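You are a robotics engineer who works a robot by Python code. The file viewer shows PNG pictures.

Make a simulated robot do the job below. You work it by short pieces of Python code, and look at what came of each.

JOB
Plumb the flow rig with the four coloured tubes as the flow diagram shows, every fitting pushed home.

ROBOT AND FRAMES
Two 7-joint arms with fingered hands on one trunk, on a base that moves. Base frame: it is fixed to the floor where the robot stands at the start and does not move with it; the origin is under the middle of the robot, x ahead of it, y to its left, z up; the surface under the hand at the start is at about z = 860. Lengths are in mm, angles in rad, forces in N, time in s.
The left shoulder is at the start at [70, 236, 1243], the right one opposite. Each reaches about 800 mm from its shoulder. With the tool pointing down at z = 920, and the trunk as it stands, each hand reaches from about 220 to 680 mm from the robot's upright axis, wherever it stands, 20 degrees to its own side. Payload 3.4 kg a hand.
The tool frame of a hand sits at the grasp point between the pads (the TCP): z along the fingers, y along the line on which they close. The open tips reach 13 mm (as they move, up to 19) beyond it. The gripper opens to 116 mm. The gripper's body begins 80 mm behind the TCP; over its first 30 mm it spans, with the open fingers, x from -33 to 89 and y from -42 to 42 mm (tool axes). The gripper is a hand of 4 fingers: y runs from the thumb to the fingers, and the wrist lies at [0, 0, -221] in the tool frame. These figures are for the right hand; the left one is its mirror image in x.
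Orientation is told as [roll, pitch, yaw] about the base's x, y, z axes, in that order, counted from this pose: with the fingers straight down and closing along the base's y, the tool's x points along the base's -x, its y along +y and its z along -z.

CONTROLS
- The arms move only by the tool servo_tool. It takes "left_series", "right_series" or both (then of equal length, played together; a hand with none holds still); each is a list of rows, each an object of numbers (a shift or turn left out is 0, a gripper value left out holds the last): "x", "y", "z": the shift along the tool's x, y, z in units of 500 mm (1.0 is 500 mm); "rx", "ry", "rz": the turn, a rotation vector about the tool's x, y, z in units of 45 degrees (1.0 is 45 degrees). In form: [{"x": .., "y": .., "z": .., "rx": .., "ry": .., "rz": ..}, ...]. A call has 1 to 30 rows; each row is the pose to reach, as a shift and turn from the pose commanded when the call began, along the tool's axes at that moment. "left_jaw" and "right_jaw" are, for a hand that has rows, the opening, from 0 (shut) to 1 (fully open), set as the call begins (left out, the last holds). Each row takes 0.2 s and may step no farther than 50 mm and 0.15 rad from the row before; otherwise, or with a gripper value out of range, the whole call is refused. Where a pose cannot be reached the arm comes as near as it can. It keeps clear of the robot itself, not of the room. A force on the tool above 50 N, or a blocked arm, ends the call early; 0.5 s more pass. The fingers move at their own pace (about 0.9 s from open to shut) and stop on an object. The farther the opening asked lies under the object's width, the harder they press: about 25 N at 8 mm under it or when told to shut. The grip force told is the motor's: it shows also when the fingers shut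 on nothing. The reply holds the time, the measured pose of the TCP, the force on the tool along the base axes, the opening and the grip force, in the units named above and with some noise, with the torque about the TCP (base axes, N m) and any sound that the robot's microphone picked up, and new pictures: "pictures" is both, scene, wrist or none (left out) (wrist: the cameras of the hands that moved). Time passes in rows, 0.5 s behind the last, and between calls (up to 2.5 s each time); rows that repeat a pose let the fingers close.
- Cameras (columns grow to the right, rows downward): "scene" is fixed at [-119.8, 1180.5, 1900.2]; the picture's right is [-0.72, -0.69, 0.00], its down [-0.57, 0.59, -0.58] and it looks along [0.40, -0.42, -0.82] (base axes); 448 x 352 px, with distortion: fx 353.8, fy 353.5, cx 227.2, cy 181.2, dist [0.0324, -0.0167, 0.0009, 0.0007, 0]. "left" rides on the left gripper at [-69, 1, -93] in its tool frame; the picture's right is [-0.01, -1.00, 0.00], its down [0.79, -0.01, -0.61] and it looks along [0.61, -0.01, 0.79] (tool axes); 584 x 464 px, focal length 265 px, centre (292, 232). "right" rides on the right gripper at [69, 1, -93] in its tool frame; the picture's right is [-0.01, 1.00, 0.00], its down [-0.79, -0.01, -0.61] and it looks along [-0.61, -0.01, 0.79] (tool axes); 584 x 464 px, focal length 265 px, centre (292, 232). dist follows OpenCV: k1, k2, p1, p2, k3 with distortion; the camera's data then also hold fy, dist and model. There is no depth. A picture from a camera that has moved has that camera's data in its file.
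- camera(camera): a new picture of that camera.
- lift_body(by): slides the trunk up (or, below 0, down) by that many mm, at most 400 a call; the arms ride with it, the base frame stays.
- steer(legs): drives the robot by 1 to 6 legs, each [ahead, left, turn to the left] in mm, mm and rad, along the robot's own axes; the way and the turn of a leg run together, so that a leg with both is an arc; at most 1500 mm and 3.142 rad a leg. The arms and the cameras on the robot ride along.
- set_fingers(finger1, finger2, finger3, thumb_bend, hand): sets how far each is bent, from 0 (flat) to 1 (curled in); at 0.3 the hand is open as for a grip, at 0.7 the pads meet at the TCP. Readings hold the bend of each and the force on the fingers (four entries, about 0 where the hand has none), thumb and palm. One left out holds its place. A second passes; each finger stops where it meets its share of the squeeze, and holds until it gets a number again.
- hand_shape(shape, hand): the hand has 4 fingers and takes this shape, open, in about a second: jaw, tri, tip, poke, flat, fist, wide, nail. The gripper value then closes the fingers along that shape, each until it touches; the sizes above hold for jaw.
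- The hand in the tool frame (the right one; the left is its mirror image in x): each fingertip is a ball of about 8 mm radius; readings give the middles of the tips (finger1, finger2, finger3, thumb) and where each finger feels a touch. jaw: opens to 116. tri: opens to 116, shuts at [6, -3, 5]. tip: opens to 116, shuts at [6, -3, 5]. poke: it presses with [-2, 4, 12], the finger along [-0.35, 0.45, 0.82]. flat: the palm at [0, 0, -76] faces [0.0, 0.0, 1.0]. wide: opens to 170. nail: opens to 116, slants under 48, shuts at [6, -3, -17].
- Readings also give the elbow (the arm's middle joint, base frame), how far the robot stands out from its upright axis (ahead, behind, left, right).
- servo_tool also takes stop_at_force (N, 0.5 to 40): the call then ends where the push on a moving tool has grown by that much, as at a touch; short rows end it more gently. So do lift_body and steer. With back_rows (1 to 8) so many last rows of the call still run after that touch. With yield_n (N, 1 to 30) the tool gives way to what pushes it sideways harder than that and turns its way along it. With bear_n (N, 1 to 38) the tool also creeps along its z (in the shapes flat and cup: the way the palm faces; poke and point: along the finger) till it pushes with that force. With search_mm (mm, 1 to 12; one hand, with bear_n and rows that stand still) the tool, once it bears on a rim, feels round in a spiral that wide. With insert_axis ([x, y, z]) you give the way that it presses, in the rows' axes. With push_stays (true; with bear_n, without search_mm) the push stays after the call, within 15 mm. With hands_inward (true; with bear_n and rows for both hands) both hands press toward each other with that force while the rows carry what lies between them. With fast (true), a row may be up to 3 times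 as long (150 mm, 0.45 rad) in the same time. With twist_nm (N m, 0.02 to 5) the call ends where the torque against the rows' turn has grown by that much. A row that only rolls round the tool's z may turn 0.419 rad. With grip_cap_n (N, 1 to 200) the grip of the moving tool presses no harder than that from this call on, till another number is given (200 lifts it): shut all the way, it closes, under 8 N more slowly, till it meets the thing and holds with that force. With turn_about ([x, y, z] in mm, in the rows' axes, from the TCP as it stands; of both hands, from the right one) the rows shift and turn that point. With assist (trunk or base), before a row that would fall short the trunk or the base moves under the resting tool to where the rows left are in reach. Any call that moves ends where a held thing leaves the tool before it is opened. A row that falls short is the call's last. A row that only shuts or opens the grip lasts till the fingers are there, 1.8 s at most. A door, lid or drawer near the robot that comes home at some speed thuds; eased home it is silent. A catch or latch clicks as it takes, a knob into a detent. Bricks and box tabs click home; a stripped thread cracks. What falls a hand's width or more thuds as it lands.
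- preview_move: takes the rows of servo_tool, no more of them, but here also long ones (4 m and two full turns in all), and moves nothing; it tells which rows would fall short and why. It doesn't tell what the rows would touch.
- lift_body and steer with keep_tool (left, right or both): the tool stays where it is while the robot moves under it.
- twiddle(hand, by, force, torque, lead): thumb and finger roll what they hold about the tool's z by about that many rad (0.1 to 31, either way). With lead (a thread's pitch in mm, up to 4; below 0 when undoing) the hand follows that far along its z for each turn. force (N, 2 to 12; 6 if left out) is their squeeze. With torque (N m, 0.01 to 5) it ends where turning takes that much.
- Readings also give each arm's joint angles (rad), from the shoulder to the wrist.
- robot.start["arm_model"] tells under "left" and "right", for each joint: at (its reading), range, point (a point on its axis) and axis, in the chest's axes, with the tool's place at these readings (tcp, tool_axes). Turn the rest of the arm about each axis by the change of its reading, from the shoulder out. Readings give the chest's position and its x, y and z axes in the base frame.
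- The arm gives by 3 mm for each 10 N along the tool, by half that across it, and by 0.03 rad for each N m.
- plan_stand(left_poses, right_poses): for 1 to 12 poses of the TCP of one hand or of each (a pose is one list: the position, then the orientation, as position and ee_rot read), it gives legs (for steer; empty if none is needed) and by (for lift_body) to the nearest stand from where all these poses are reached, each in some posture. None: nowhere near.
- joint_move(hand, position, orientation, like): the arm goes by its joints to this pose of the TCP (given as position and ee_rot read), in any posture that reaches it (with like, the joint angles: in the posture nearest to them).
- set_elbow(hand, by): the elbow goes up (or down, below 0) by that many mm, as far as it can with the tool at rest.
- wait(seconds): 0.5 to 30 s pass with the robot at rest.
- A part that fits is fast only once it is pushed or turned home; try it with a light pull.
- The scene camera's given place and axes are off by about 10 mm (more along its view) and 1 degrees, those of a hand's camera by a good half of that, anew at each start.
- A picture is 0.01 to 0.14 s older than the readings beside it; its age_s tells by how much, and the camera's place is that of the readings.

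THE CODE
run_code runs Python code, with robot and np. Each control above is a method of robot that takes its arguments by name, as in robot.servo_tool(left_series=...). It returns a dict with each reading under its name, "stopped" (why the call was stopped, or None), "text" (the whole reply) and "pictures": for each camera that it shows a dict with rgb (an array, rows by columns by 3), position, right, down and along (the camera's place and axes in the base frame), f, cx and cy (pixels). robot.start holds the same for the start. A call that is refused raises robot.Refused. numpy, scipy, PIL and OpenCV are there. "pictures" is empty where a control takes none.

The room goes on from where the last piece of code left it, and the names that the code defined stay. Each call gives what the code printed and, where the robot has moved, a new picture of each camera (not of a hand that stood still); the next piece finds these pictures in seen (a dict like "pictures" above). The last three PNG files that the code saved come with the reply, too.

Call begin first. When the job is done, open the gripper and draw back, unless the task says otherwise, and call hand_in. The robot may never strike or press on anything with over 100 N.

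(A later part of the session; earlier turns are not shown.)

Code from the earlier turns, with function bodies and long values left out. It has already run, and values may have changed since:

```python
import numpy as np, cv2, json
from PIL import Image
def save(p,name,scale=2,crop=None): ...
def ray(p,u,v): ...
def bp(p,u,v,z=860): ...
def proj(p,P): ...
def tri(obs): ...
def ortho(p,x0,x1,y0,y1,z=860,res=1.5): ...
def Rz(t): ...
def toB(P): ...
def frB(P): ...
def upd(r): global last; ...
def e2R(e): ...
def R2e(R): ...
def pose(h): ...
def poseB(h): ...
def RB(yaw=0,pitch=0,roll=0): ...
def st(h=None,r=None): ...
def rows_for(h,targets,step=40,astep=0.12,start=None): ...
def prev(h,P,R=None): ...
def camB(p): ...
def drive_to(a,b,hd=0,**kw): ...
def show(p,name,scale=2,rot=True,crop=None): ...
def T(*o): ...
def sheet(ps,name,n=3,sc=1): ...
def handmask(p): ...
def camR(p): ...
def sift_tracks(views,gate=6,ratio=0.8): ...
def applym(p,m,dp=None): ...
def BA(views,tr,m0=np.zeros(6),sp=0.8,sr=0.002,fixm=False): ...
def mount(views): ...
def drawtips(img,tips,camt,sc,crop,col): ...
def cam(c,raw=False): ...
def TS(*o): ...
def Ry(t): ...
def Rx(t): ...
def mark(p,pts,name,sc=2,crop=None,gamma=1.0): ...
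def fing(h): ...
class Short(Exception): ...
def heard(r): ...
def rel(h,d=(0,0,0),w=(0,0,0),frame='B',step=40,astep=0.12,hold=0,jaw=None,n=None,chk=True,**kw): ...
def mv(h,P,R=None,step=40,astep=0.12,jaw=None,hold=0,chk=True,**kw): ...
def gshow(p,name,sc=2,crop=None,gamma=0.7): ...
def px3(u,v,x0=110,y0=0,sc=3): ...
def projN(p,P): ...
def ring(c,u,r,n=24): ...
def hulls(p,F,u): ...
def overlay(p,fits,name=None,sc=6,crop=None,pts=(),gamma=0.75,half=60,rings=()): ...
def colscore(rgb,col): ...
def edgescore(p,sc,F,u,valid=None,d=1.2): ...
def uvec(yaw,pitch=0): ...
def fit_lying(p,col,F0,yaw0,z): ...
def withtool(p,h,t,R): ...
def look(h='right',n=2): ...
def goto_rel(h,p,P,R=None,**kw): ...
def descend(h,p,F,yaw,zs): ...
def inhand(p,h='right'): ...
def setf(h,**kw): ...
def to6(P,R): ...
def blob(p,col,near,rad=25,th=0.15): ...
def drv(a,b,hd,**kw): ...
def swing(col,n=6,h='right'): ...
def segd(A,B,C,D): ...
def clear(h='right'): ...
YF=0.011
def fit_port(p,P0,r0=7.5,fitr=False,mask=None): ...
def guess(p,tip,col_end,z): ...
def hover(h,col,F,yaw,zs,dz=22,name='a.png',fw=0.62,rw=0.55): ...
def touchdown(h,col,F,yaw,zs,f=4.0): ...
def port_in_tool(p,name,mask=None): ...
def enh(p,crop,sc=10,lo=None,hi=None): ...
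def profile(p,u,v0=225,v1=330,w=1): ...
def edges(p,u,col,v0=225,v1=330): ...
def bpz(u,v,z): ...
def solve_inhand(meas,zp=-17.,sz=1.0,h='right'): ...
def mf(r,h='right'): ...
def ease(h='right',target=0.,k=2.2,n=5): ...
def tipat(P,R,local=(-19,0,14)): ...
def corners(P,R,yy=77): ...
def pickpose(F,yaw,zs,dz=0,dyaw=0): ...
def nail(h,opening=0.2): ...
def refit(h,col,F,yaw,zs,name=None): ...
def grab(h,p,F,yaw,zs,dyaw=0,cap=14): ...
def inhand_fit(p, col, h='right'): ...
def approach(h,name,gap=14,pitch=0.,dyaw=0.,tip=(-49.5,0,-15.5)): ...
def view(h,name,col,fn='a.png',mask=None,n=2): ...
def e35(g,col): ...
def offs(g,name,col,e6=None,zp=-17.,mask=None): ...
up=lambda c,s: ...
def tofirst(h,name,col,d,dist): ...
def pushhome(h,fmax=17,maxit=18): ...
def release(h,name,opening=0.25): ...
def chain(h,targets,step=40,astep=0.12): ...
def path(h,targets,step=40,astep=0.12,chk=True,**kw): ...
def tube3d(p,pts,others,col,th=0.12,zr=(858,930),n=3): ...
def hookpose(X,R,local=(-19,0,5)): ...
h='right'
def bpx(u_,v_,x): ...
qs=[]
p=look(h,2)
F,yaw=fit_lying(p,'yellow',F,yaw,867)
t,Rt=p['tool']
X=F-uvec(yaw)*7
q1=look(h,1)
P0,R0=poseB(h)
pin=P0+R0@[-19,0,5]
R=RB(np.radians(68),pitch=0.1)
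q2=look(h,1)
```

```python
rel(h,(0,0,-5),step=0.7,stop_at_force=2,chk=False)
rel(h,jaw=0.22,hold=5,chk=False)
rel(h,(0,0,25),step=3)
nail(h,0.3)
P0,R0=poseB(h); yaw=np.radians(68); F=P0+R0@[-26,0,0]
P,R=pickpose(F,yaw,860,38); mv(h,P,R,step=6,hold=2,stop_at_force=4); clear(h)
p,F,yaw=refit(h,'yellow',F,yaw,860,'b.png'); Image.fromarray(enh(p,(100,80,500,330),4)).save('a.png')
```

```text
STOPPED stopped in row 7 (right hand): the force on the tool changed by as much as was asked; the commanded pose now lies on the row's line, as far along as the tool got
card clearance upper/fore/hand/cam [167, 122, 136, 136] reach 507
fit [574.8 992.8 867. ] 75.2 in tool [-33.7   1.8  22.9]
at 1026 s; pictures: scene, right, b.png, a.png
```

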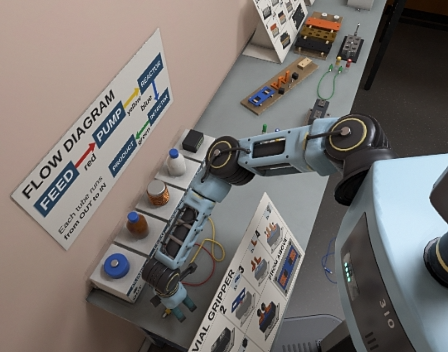

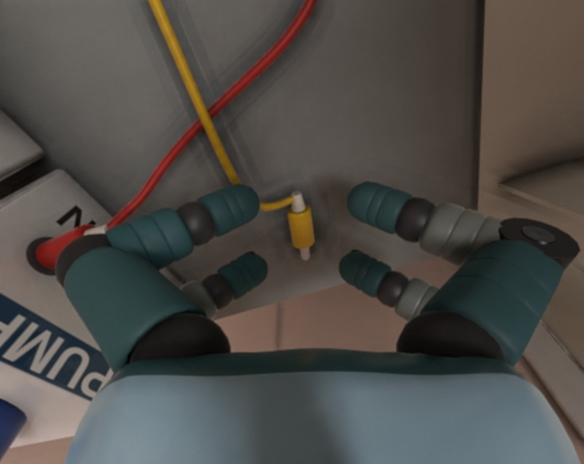

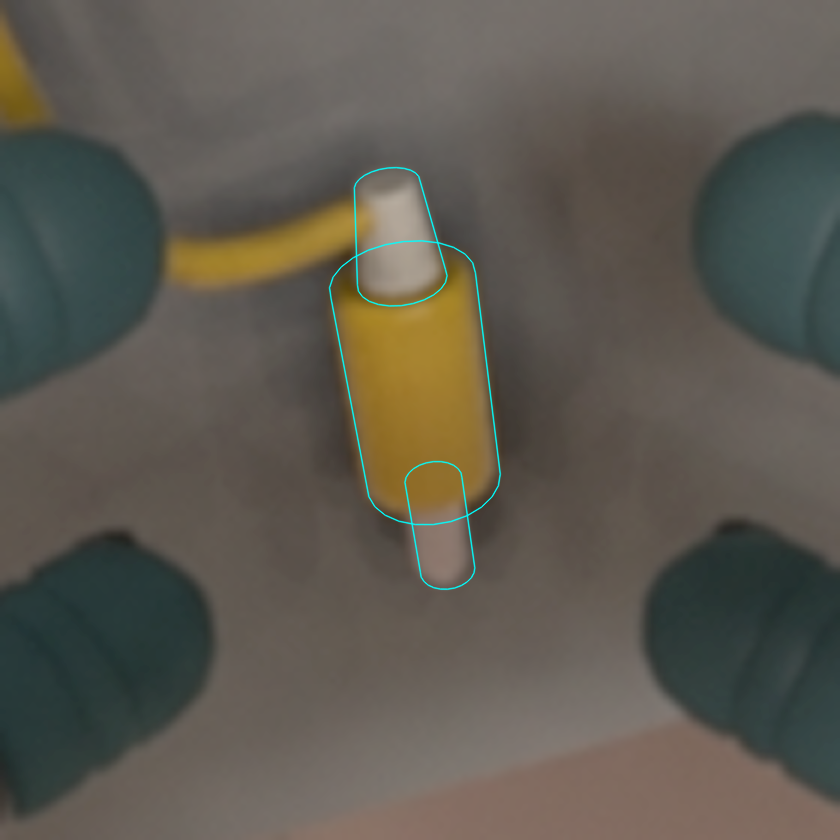

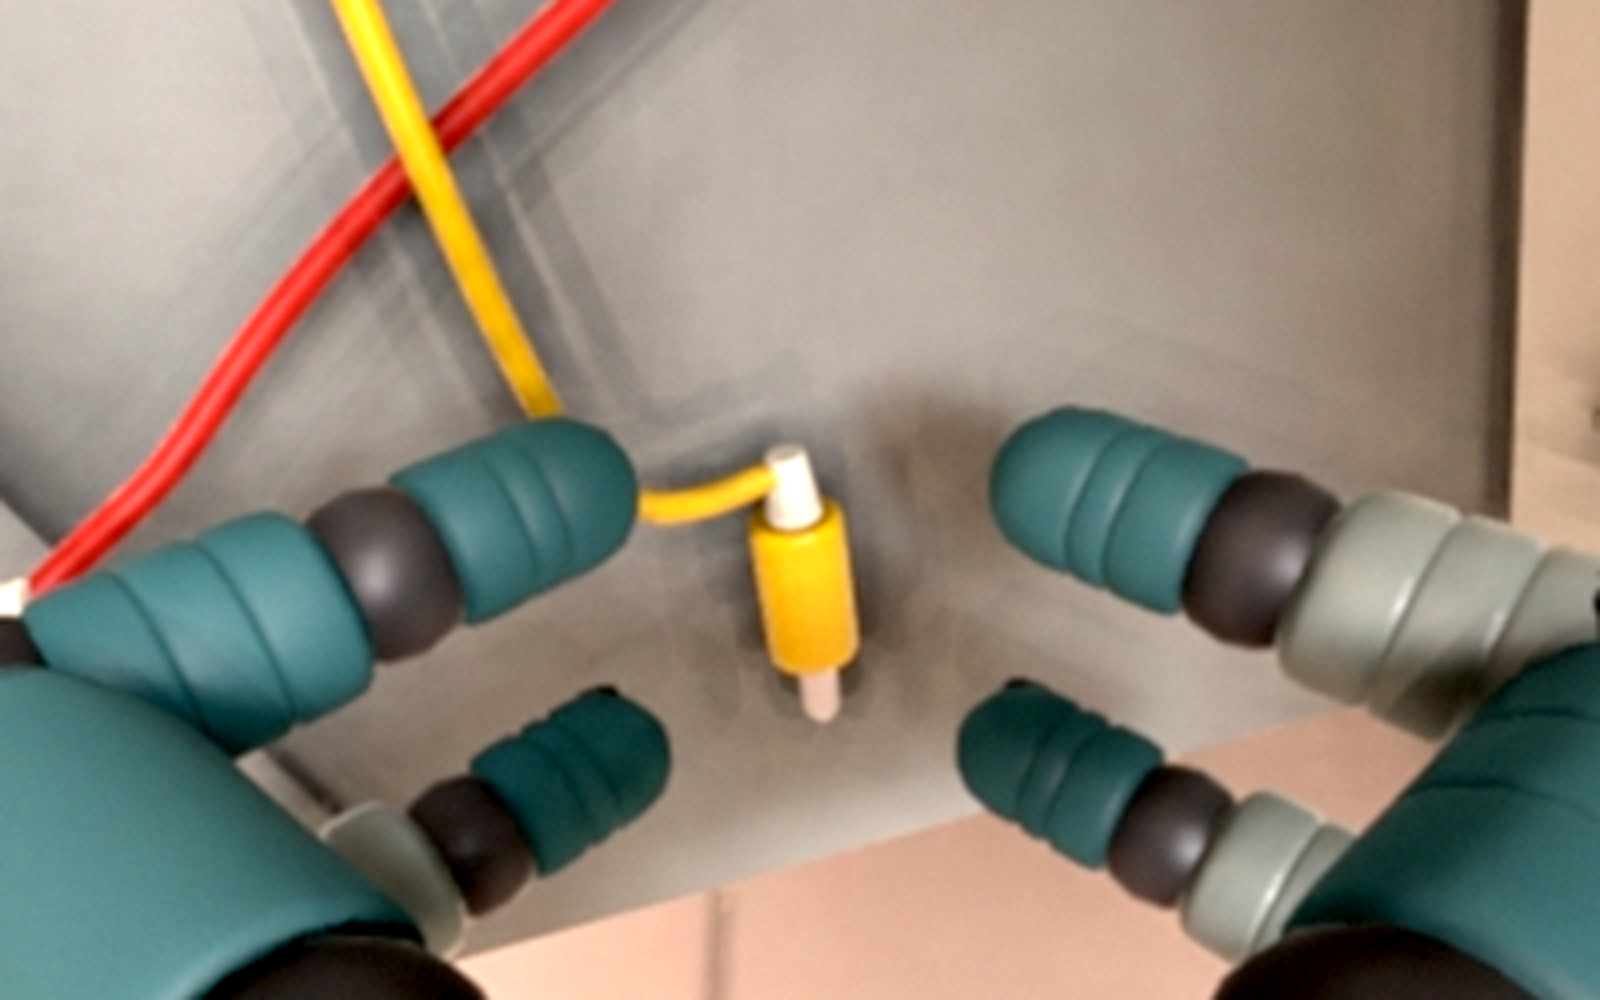

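```python
rel(h,jaw=0.19,hold=3,grip_cap_n=5)
P,R=pickpose(F,yaw,860,20); corners(P,R); mv(h,P,R,step=8,hold=2,stop_at_force=4); clear(h)
p,F,yaw=refit(h,'yellow',F,yaw,860,'b.png')
qa,qb=grab(h,p,F,yaw,860,cap=14)
```

```text
[[648.0, 970.0, 914.0], [500.0, 1009.0, 914.0], [633.0, 910.0, 914.0], [484.0, 949.0, 914.0]]
card clearance upper/fore/hand/cam [157, 115, 140, 140] reach 520
fit [574.4 992.1 867. ] 78.2 in tool [-33.7  -0.7   5.1]
STOPPED stopped in row 12 (right hand): the force on the tool changed by as much as was asked; the commanded pose now lies on the row's line, as far along as the tool got
right B [566.9 958.2 851.8] rpy [-0.1  0.1 77.9] F [0.4 1.1 2.3] w 22.4 g 0.1 elb [ 478.4  730.6 1259.1] q [0.902, 0.412, -1.682, 1.035, 1.166, -0.955, -1.616]
base [ 81.4 872.8] 0.524 chest z 1423.6 t 1032.2 stopped stopped in row 12 (right hand): the force on the tool changed by as much as was asked; the commanded pose now lies on the row's line, as far along as the tool got
tips [[19.1, 19.4, -17.8], [-18.6, 19.1, -18.6], [-19.0, -18.8, -16.7], [19.1, -19.2, -17.5]] ff [0.1, 1.0, 0.6, 0.0, 0.0, 0.0] bend [0.67, 0.68, 0.68, 0.48] T [0.03, -0.02, 0.0]
tips [[19.2, 6.7, -15.6], [-18.8, 13.3, -18.5], [-18.9, -12.5, -19.2], [19.3, -3.8, -15.9]] ff [0.0, 3.6, 3.4, 0.0, 0.0, 0.1] bend [0.75, 0.72, 0.72, 0.58] T [-0.03, -0.01, 0.01]
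tips [[19.2, 6.7, -15.6], [-19.2, 11.3, -19.1], [-19.2, -12.2, -18.2], [18.2, -3.1, -17.1]] ff [0.1, 9.9, 9.7, 0.1, 0.0, 0.1] bend [0.76, 0.73, 0.73, 0.58] T [-0.02, 0.01, 0.0]
[None, [-17.9, 6.6, -17.8], [-19.4, -6.6, -16.9], None]
at 1036 s; pictures: scene, right, b.png, a.png
```

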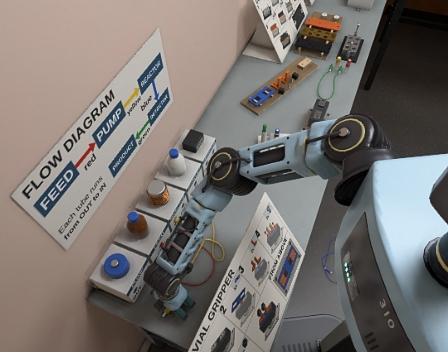

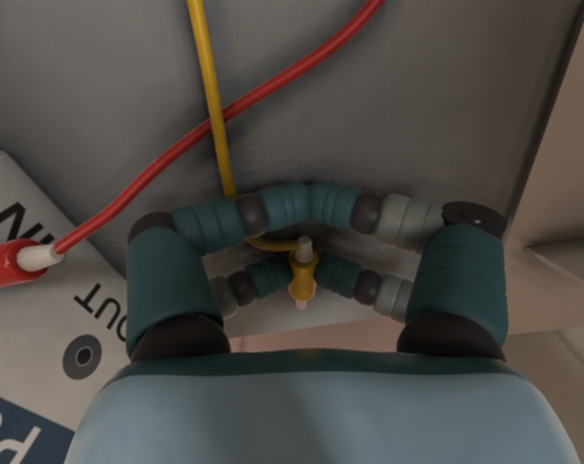

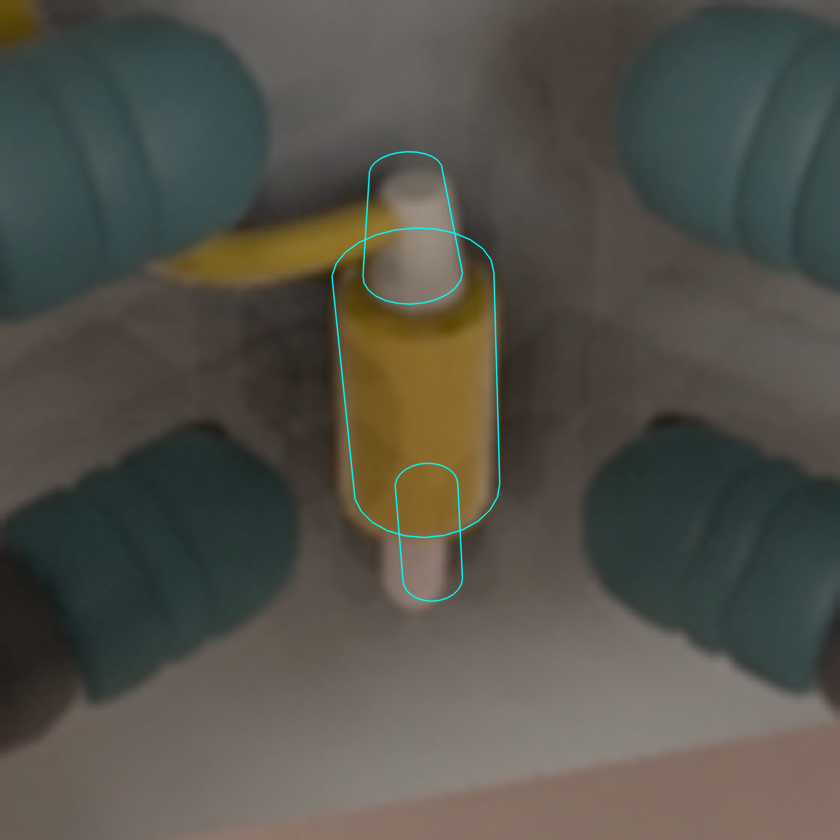

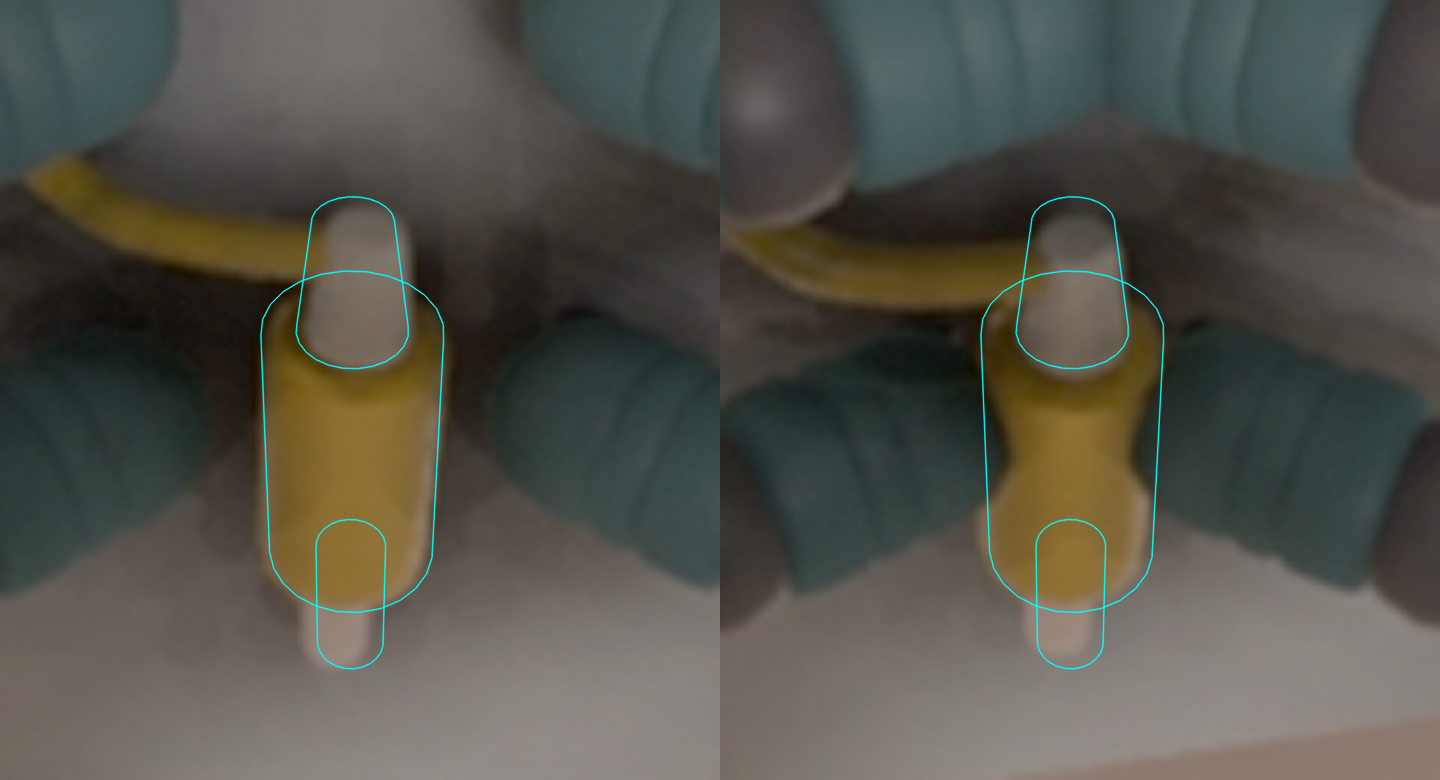

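```python
mv(h,(572,962,892),step=10,stop_at_force=5)
mv(h,(580,980,905),RB(YF+0.03),step=10,astep=0.12,stop_at_force=5)
approach(h,'pout',gap=10,dyaw=0.03,tip=(-49.5,-1.5,-15.5))
g,ct=view(h,'pout','yellow'); d,pt=offs(g,'pout','yellow',mask=up)
```

```text
right B [616.8 980.6 888.9] rpy [-0.2 -0.3  2.6] F [-0.4  0.4  0.7] w 0.0 g 14.3 elb [ 477.9  751.2 1257.4] q [0.908, 0.344, -1.449, 0.878, 1.127, -1.094, -0.489]
base [ 81.4 872.8] 0.524 chest z 1421.5 t 1044.1 stopped None
card clearance upper/fore/hand/cam [144, 130, 185, 170] reach 549
tips [[19.2, 6.7, -15.6], [-19.2, 11.3, -19.1], [-19.2, -12.2, -18.2], [18.2, -3.1, -17.1]] ff [0.0, 9.9, 9.8, 0.0, 0.0, 0.0] bend [0.76, 0.73, 0.73, 0.58] T [-0.01, -0.02, -0.01]
port [677.7 981.5 903.4] tool [-60.5  -2.3 -13.8] 0.54 px [299.3 319.2]
col [(262.9, 0.09), (268.4, -0.03), (300.0, -0.06)] lum [(236.2, 0.19), (242.9, 0.13), (262.4, -0.25), (268.4, 0.13), (301.1, -0.15), (308.8, -0.21), (313.0, 0.12), (315.8, -0.23), (321.7, 0.19)]
F [-30.8   0.  -16.3] pitch -3.2 tip [-44.8   0.  -15.6] res [0. 0. 0.]
{'e3': 262.9, 'e5': 300.0} port-tip (a,b,z) [14.8 -1.7 -1.4] world pitch -2.8 ring score 0.62
at 1044 s; pictures: scene, right, a.png
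```

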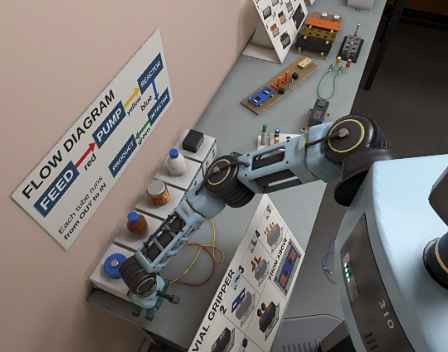

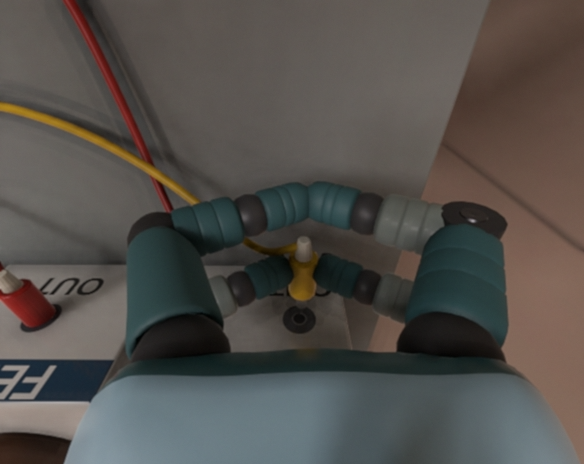

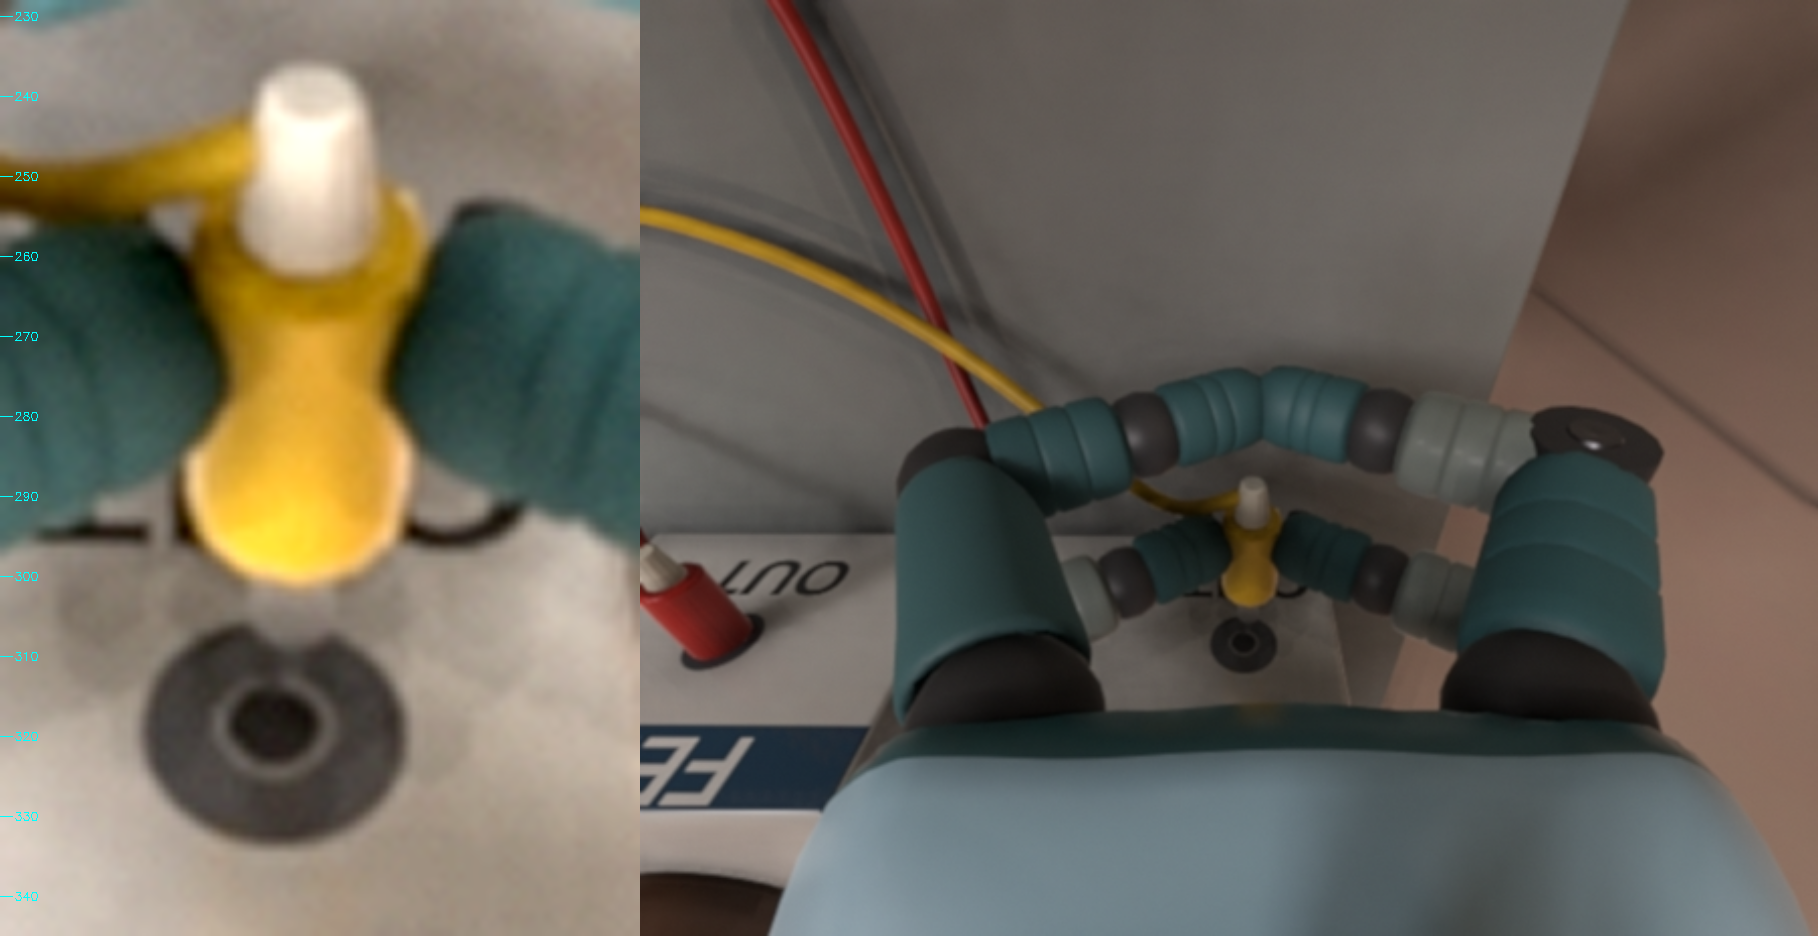

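```python
g=tofirst(h,'pout','yellow',(0,-0.8,2.4),13)
```

```text
STOPPED stopped in row 14 (right hand): the force on the tool changed by as much as was asked; the commanded pose now lies on the row's line, as far along as the tool got
right B [630.9 978.9 891.3] rpy [-0.1 -0.3  2.6] F [-0.   0.2 -0.7] w 0.0 g 14.3 elb [ 475.8  755.2 1263. ] q [0.92, 0.319, -1.431, 0.808, 1.145, -1.094, -0.546]
base [ 81.4 872.8] 0.524 chest z 1421.5 t 1048.7 stopped stopped in row 14 (right hand): the force on the tool changed by as much as was asked; the commanded pose now lies on the row's line, as far along as the tool got
advance [13.7 -2.4  2.3]
F [-31.5   0.  -16.7] pitch -1.3 tip [-45.5   0.  -16.4] res [-0.  0. -0.]
{'e3': 263.2, 'e5': 301.3} port-tip (a,b,z) [ 0.5 -0.8 -4.7] world pitch -0.9 ring score 0.57
at 1049 s; pictures: scene, right, a.png
```

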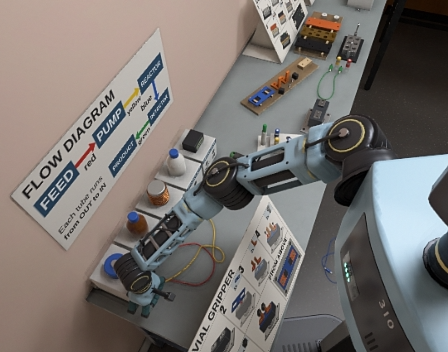

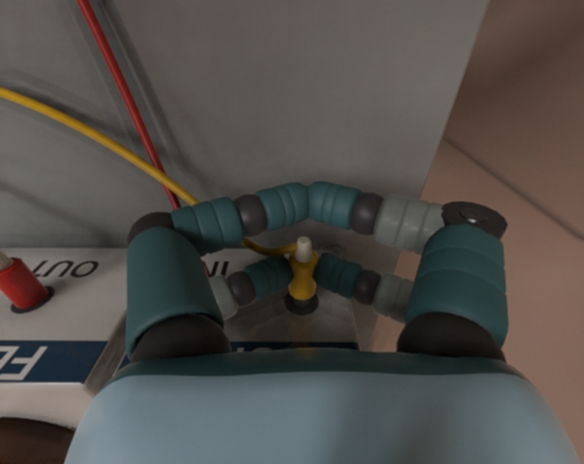

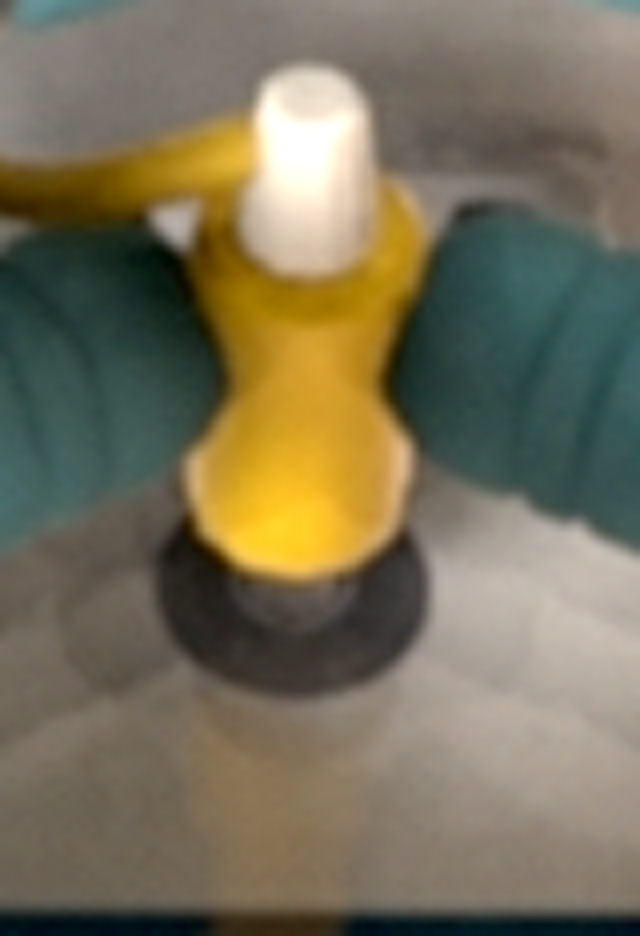

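```python
ok=pushhome(h); print(ok); clear(h)
g=look(h); Image.fromarray(enh(g,(265,228,345,345),8)).save('a.png')
```

```text
0 [ 0.9 -0.  -1. ] [-2.4  0.1  0.4] [10.0, 10.0]
1 [0.4 1.3 1.5] [-4.8 -0.6  0.2] [10.0, 10.3]
2 [ 3.2  0.4 -0.2] [-3.6 -0.7  0.2] [16.5, 17.0]
3 [3.6 0.4 0. ] [-5.3 -1.3  0.2] [16.4, 16.9]
4 [ 5.6 -0.5  0.4] [-8.  -0.7 -0.1] [16.7, 16.9]
5 [5.2 0.5 0.2] [-10.3  -1.    0. ] [16.5, 16.9]
6 [5.5 0.6 0.2] [-11.4  -0.8   0. ] [16.2, 17.0]
7 [ 6.6  0.6 -0.8] [-14.1  -1.1  -0.2] [16.4, 16.9]
>> heard: snap
8 [10.   0.  -0.2] [-12.9  -1.3  -0.2] [16.5, 17.2]
9 [11.9  1.  -1.4] [-12.5  -0.3   0.4] [16.7, 16.8]
10 [12.3  1.  -1.2] [-14.4  -0.5  -1.1] [16.4, 16.2]
11 [11.2  1.1 -2. ] [-18.7  -1.9  -0. ] [16.2, 17.6]
True
card clearance upper/fore/hand/cam [147, 134, 209, 192] reach 569
at 1063 s; pictures: scene, right, left, a.png
```

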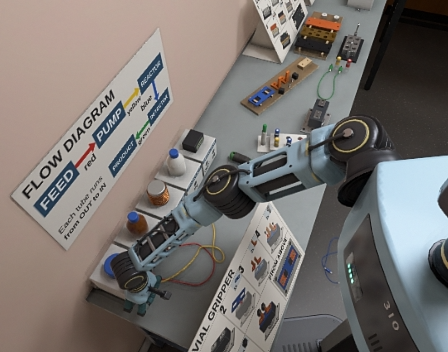

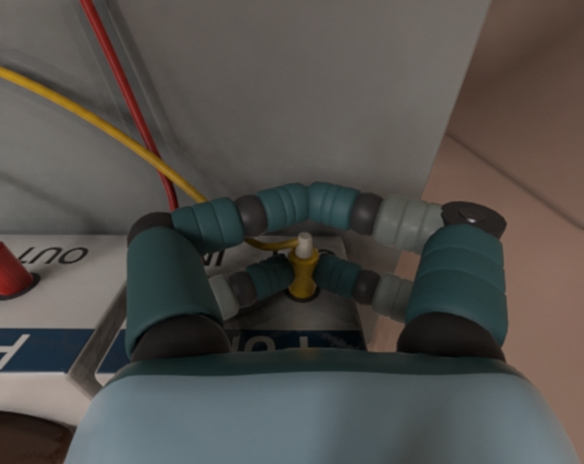

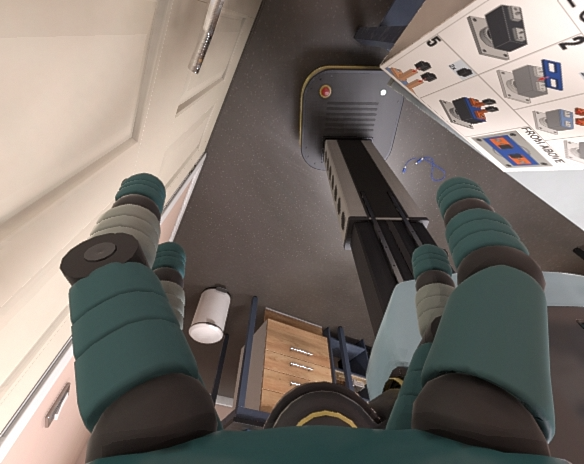

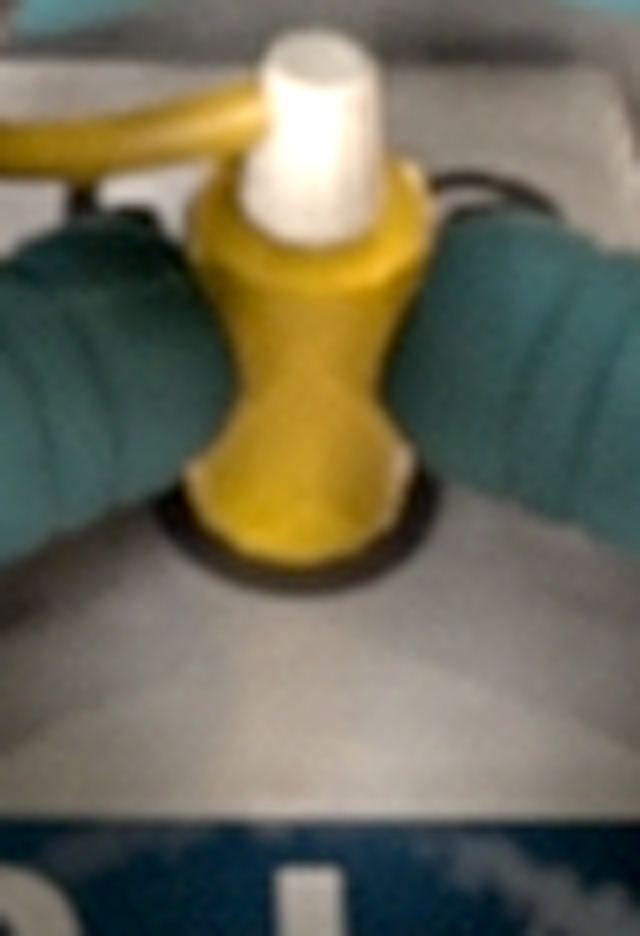

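```python
gd=release(h,'pout',opening=0.2)
mv(h,(600,960,990),RB(0),step=12); clear(h)
mv(h,(590,840,1040),RB(0),step=15,hold=1); clear(h)
p2=look(h); gshow(p2,'b.png',2.5)
```

```text
ease [641.6 980.  889.6] [-11.4  -0.4  -1.8]
  ease [639.5 979.8 890.4] [-2.7  0.5 -1.6]
  ease [639.2 979.6 890.3] [ 0.6  1.3 -1.7]
  ease [639.  979.6 890.6] [ 2.7  0.7 -2.2]
  ease [639.5 979.7 890.5] [-1.8 -0.4 -0.8]
  ease [639.7 979.7 890.5] [-3.8  0.6 -0.4]
right B [636.4 978.7 916.1] rpy [ 0.1 -0.5  2.7] F [-0.3 -0.3 -0.2] w 22.8 g 0.0 elb [ 482.6  748.9 1271.4] q [0.944, 0.379, -1.405, 0.911, 1.134, -1.157, -0.517]
base [ 81.4 872.8] 0.524 chest z 1421.7 t 1075.8 stopped None
card clearance upper/fore/hand/cam [187, 178, 168, 108] reach 475
card clearance upper/fore/hand/cam [245, 212, 167, 99] reach 394
at 1080 s; pictures: scene, right, left, a.png, b.png
```

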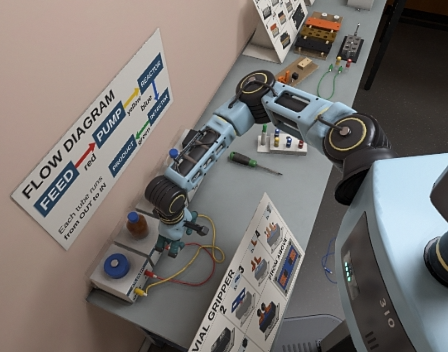

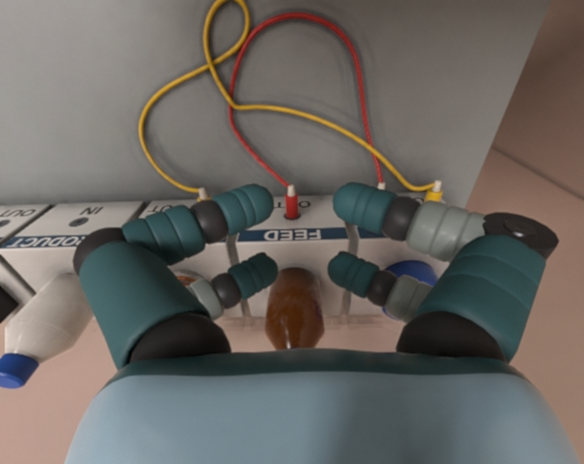

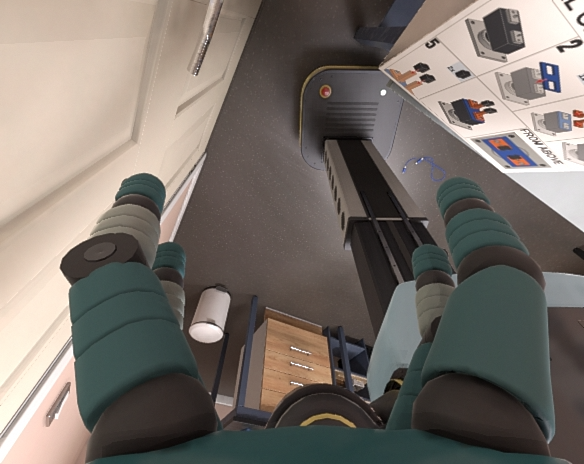

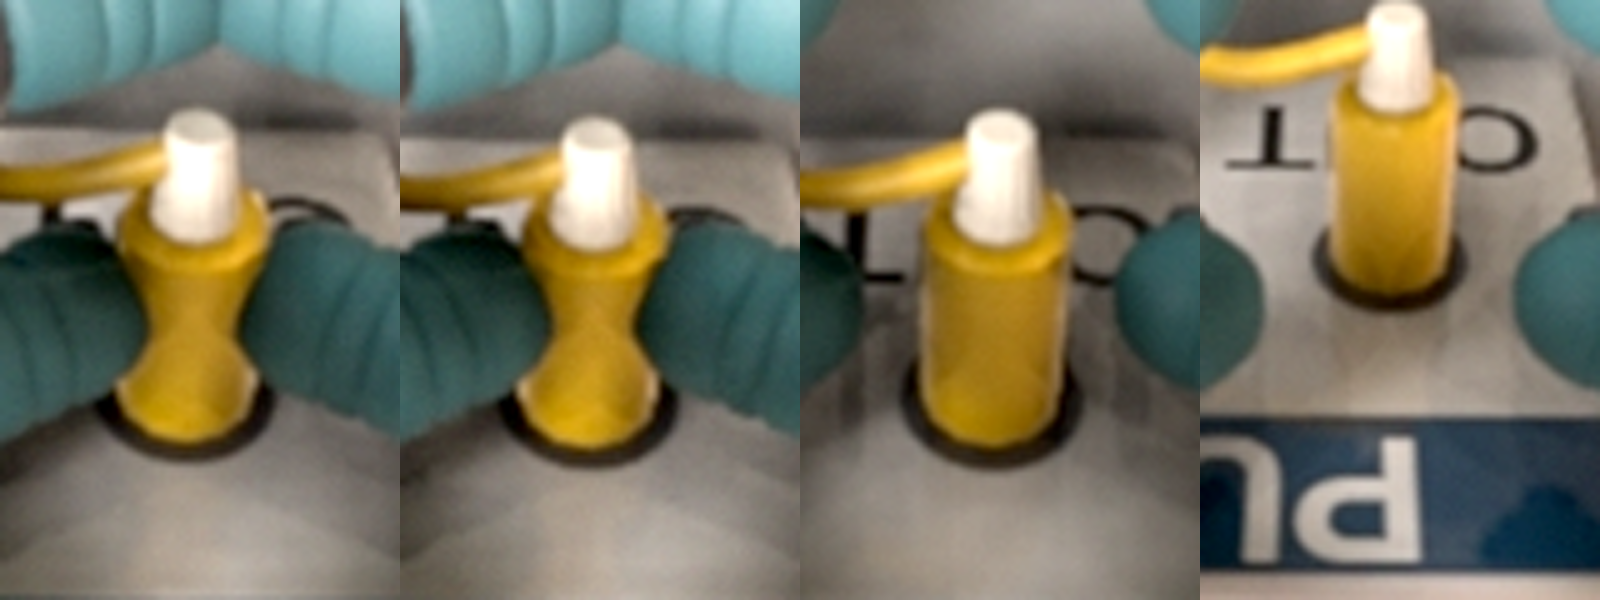

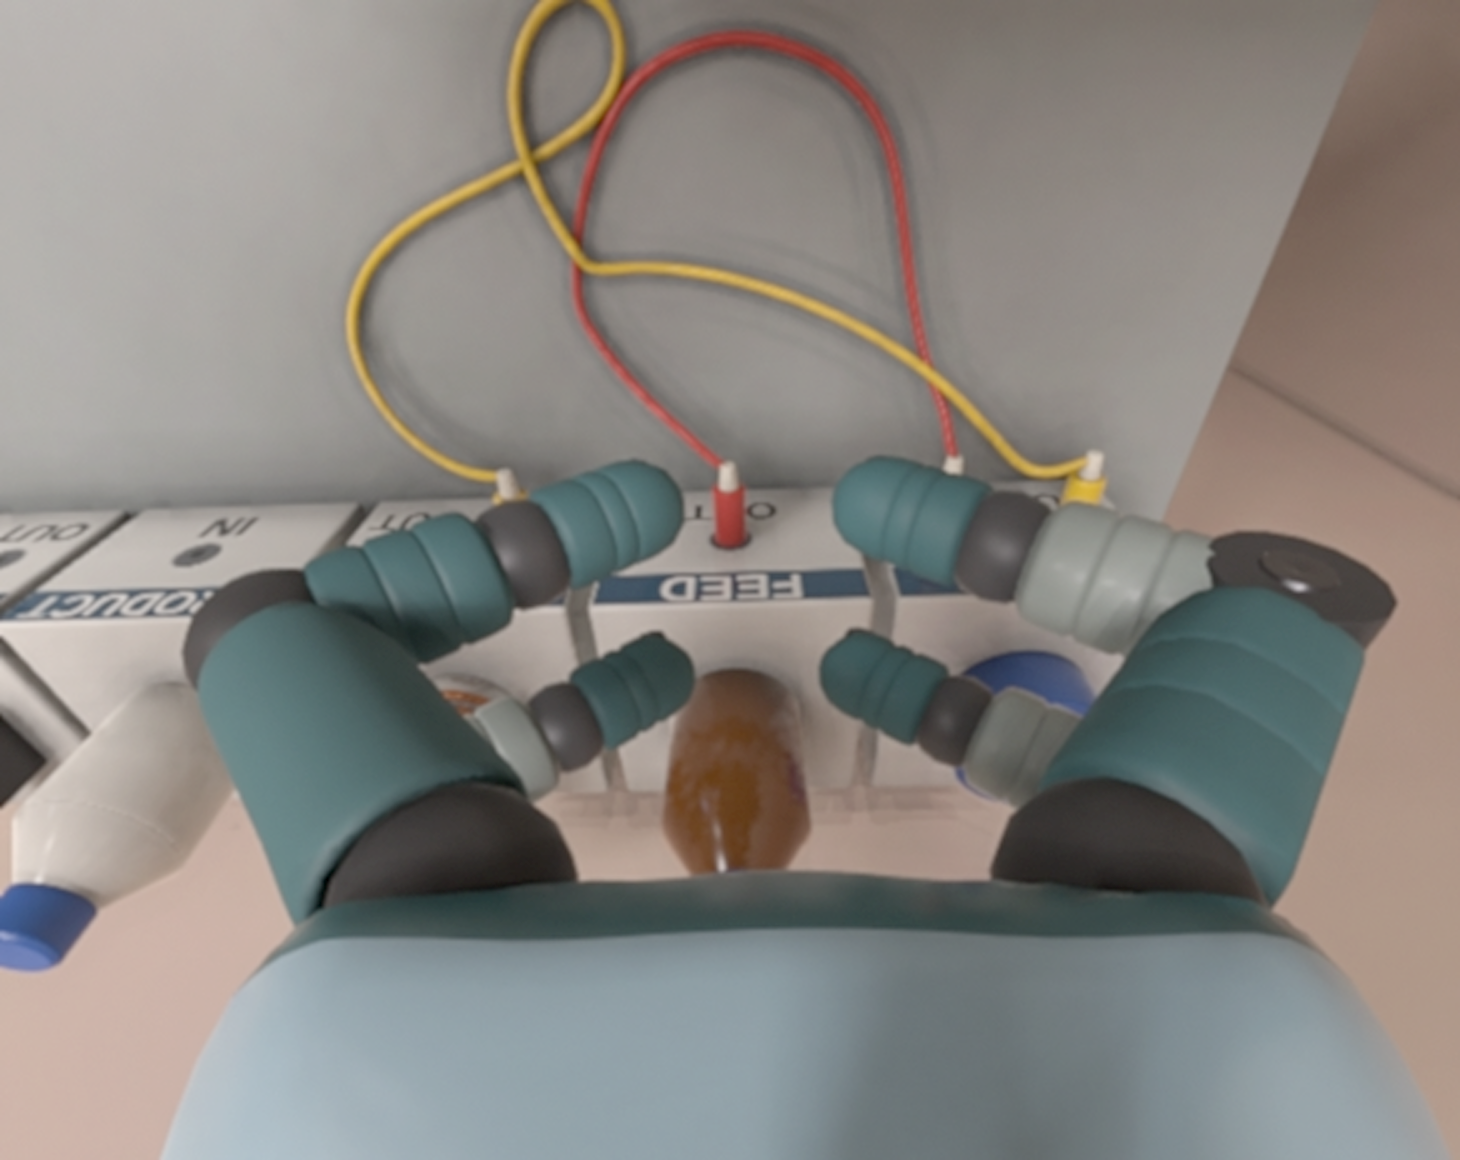

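```python
mv(h,(600,760,1150),RB(0),step=25); clear(h)
mv(h,(590,700,1280),RB(0),step=25); clear(h)
drv(-120,800,np.radians(30),stop_at_force=15); st()
drv(-295,700,0.0,stop_at_force=15); st()
p=look(h,1); gshow(p,'a.png',2); gshow(cam('left'),'b.png',2)
```

```text
card clearance upper/fore/hand/cam [301, 284, 180, 161] reach 348
card clearance upper/fore/hand/cam [324, 358, 232, 268] reach 341
base [-111.4  799.7] 30.0 None
left B [ -10.4 1159.2 1390.6] rpy [ 0.   0.1 29.9] F [-0.7 -0.1  0.2] w 115.9 g 0.0 elb [-314.1 1203.8 1595.1] q [0.4, 2.243, 0.241, 2.36, -0.653, 1.552, -0.85]
right B [ 395.4  632.4 1278.1] rpy [ 0.1  0.  -0.1] F [ 0.1 -0.   0.2] w 22.8 g 0.0 elb [ 206.8  400.3 1437.2] q [1.194, 1.651, -0.955, 2.1, 1.719, -1.761, -0.574]
base [-111.4  799.7] 0.523 chest z 1422.7 t 1089.3 stopped None
base [-299.  703.] 0.7 None
left B [ -31.4  961.4 1391.1] rpy [0.2 0.  0.6] F [ 0.5 -0.2 -0.8] w 115.9 g 0.0 elb [-274.  1147.1 1595.6] q [0.4, 2.243, 0.241, 2.36, -0.653, 1.552, -0.85]
right B [  63.6  304.  1278.1] rpy [  0.2   0.  -29.5] F [-0.5 -0.  -0.3] w 22.8 g 0.0 elb [-217.7  194.4 1435.9] q [1.194, 1.651, -0.955, 2.1, 1.719, -1.759, -0.574]
base [-299.  703.] 0.013 chest z 1424.1 t 1098.2 stopped None
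at 1098 s; pictures: scene, right, left, a.png, b.png
```

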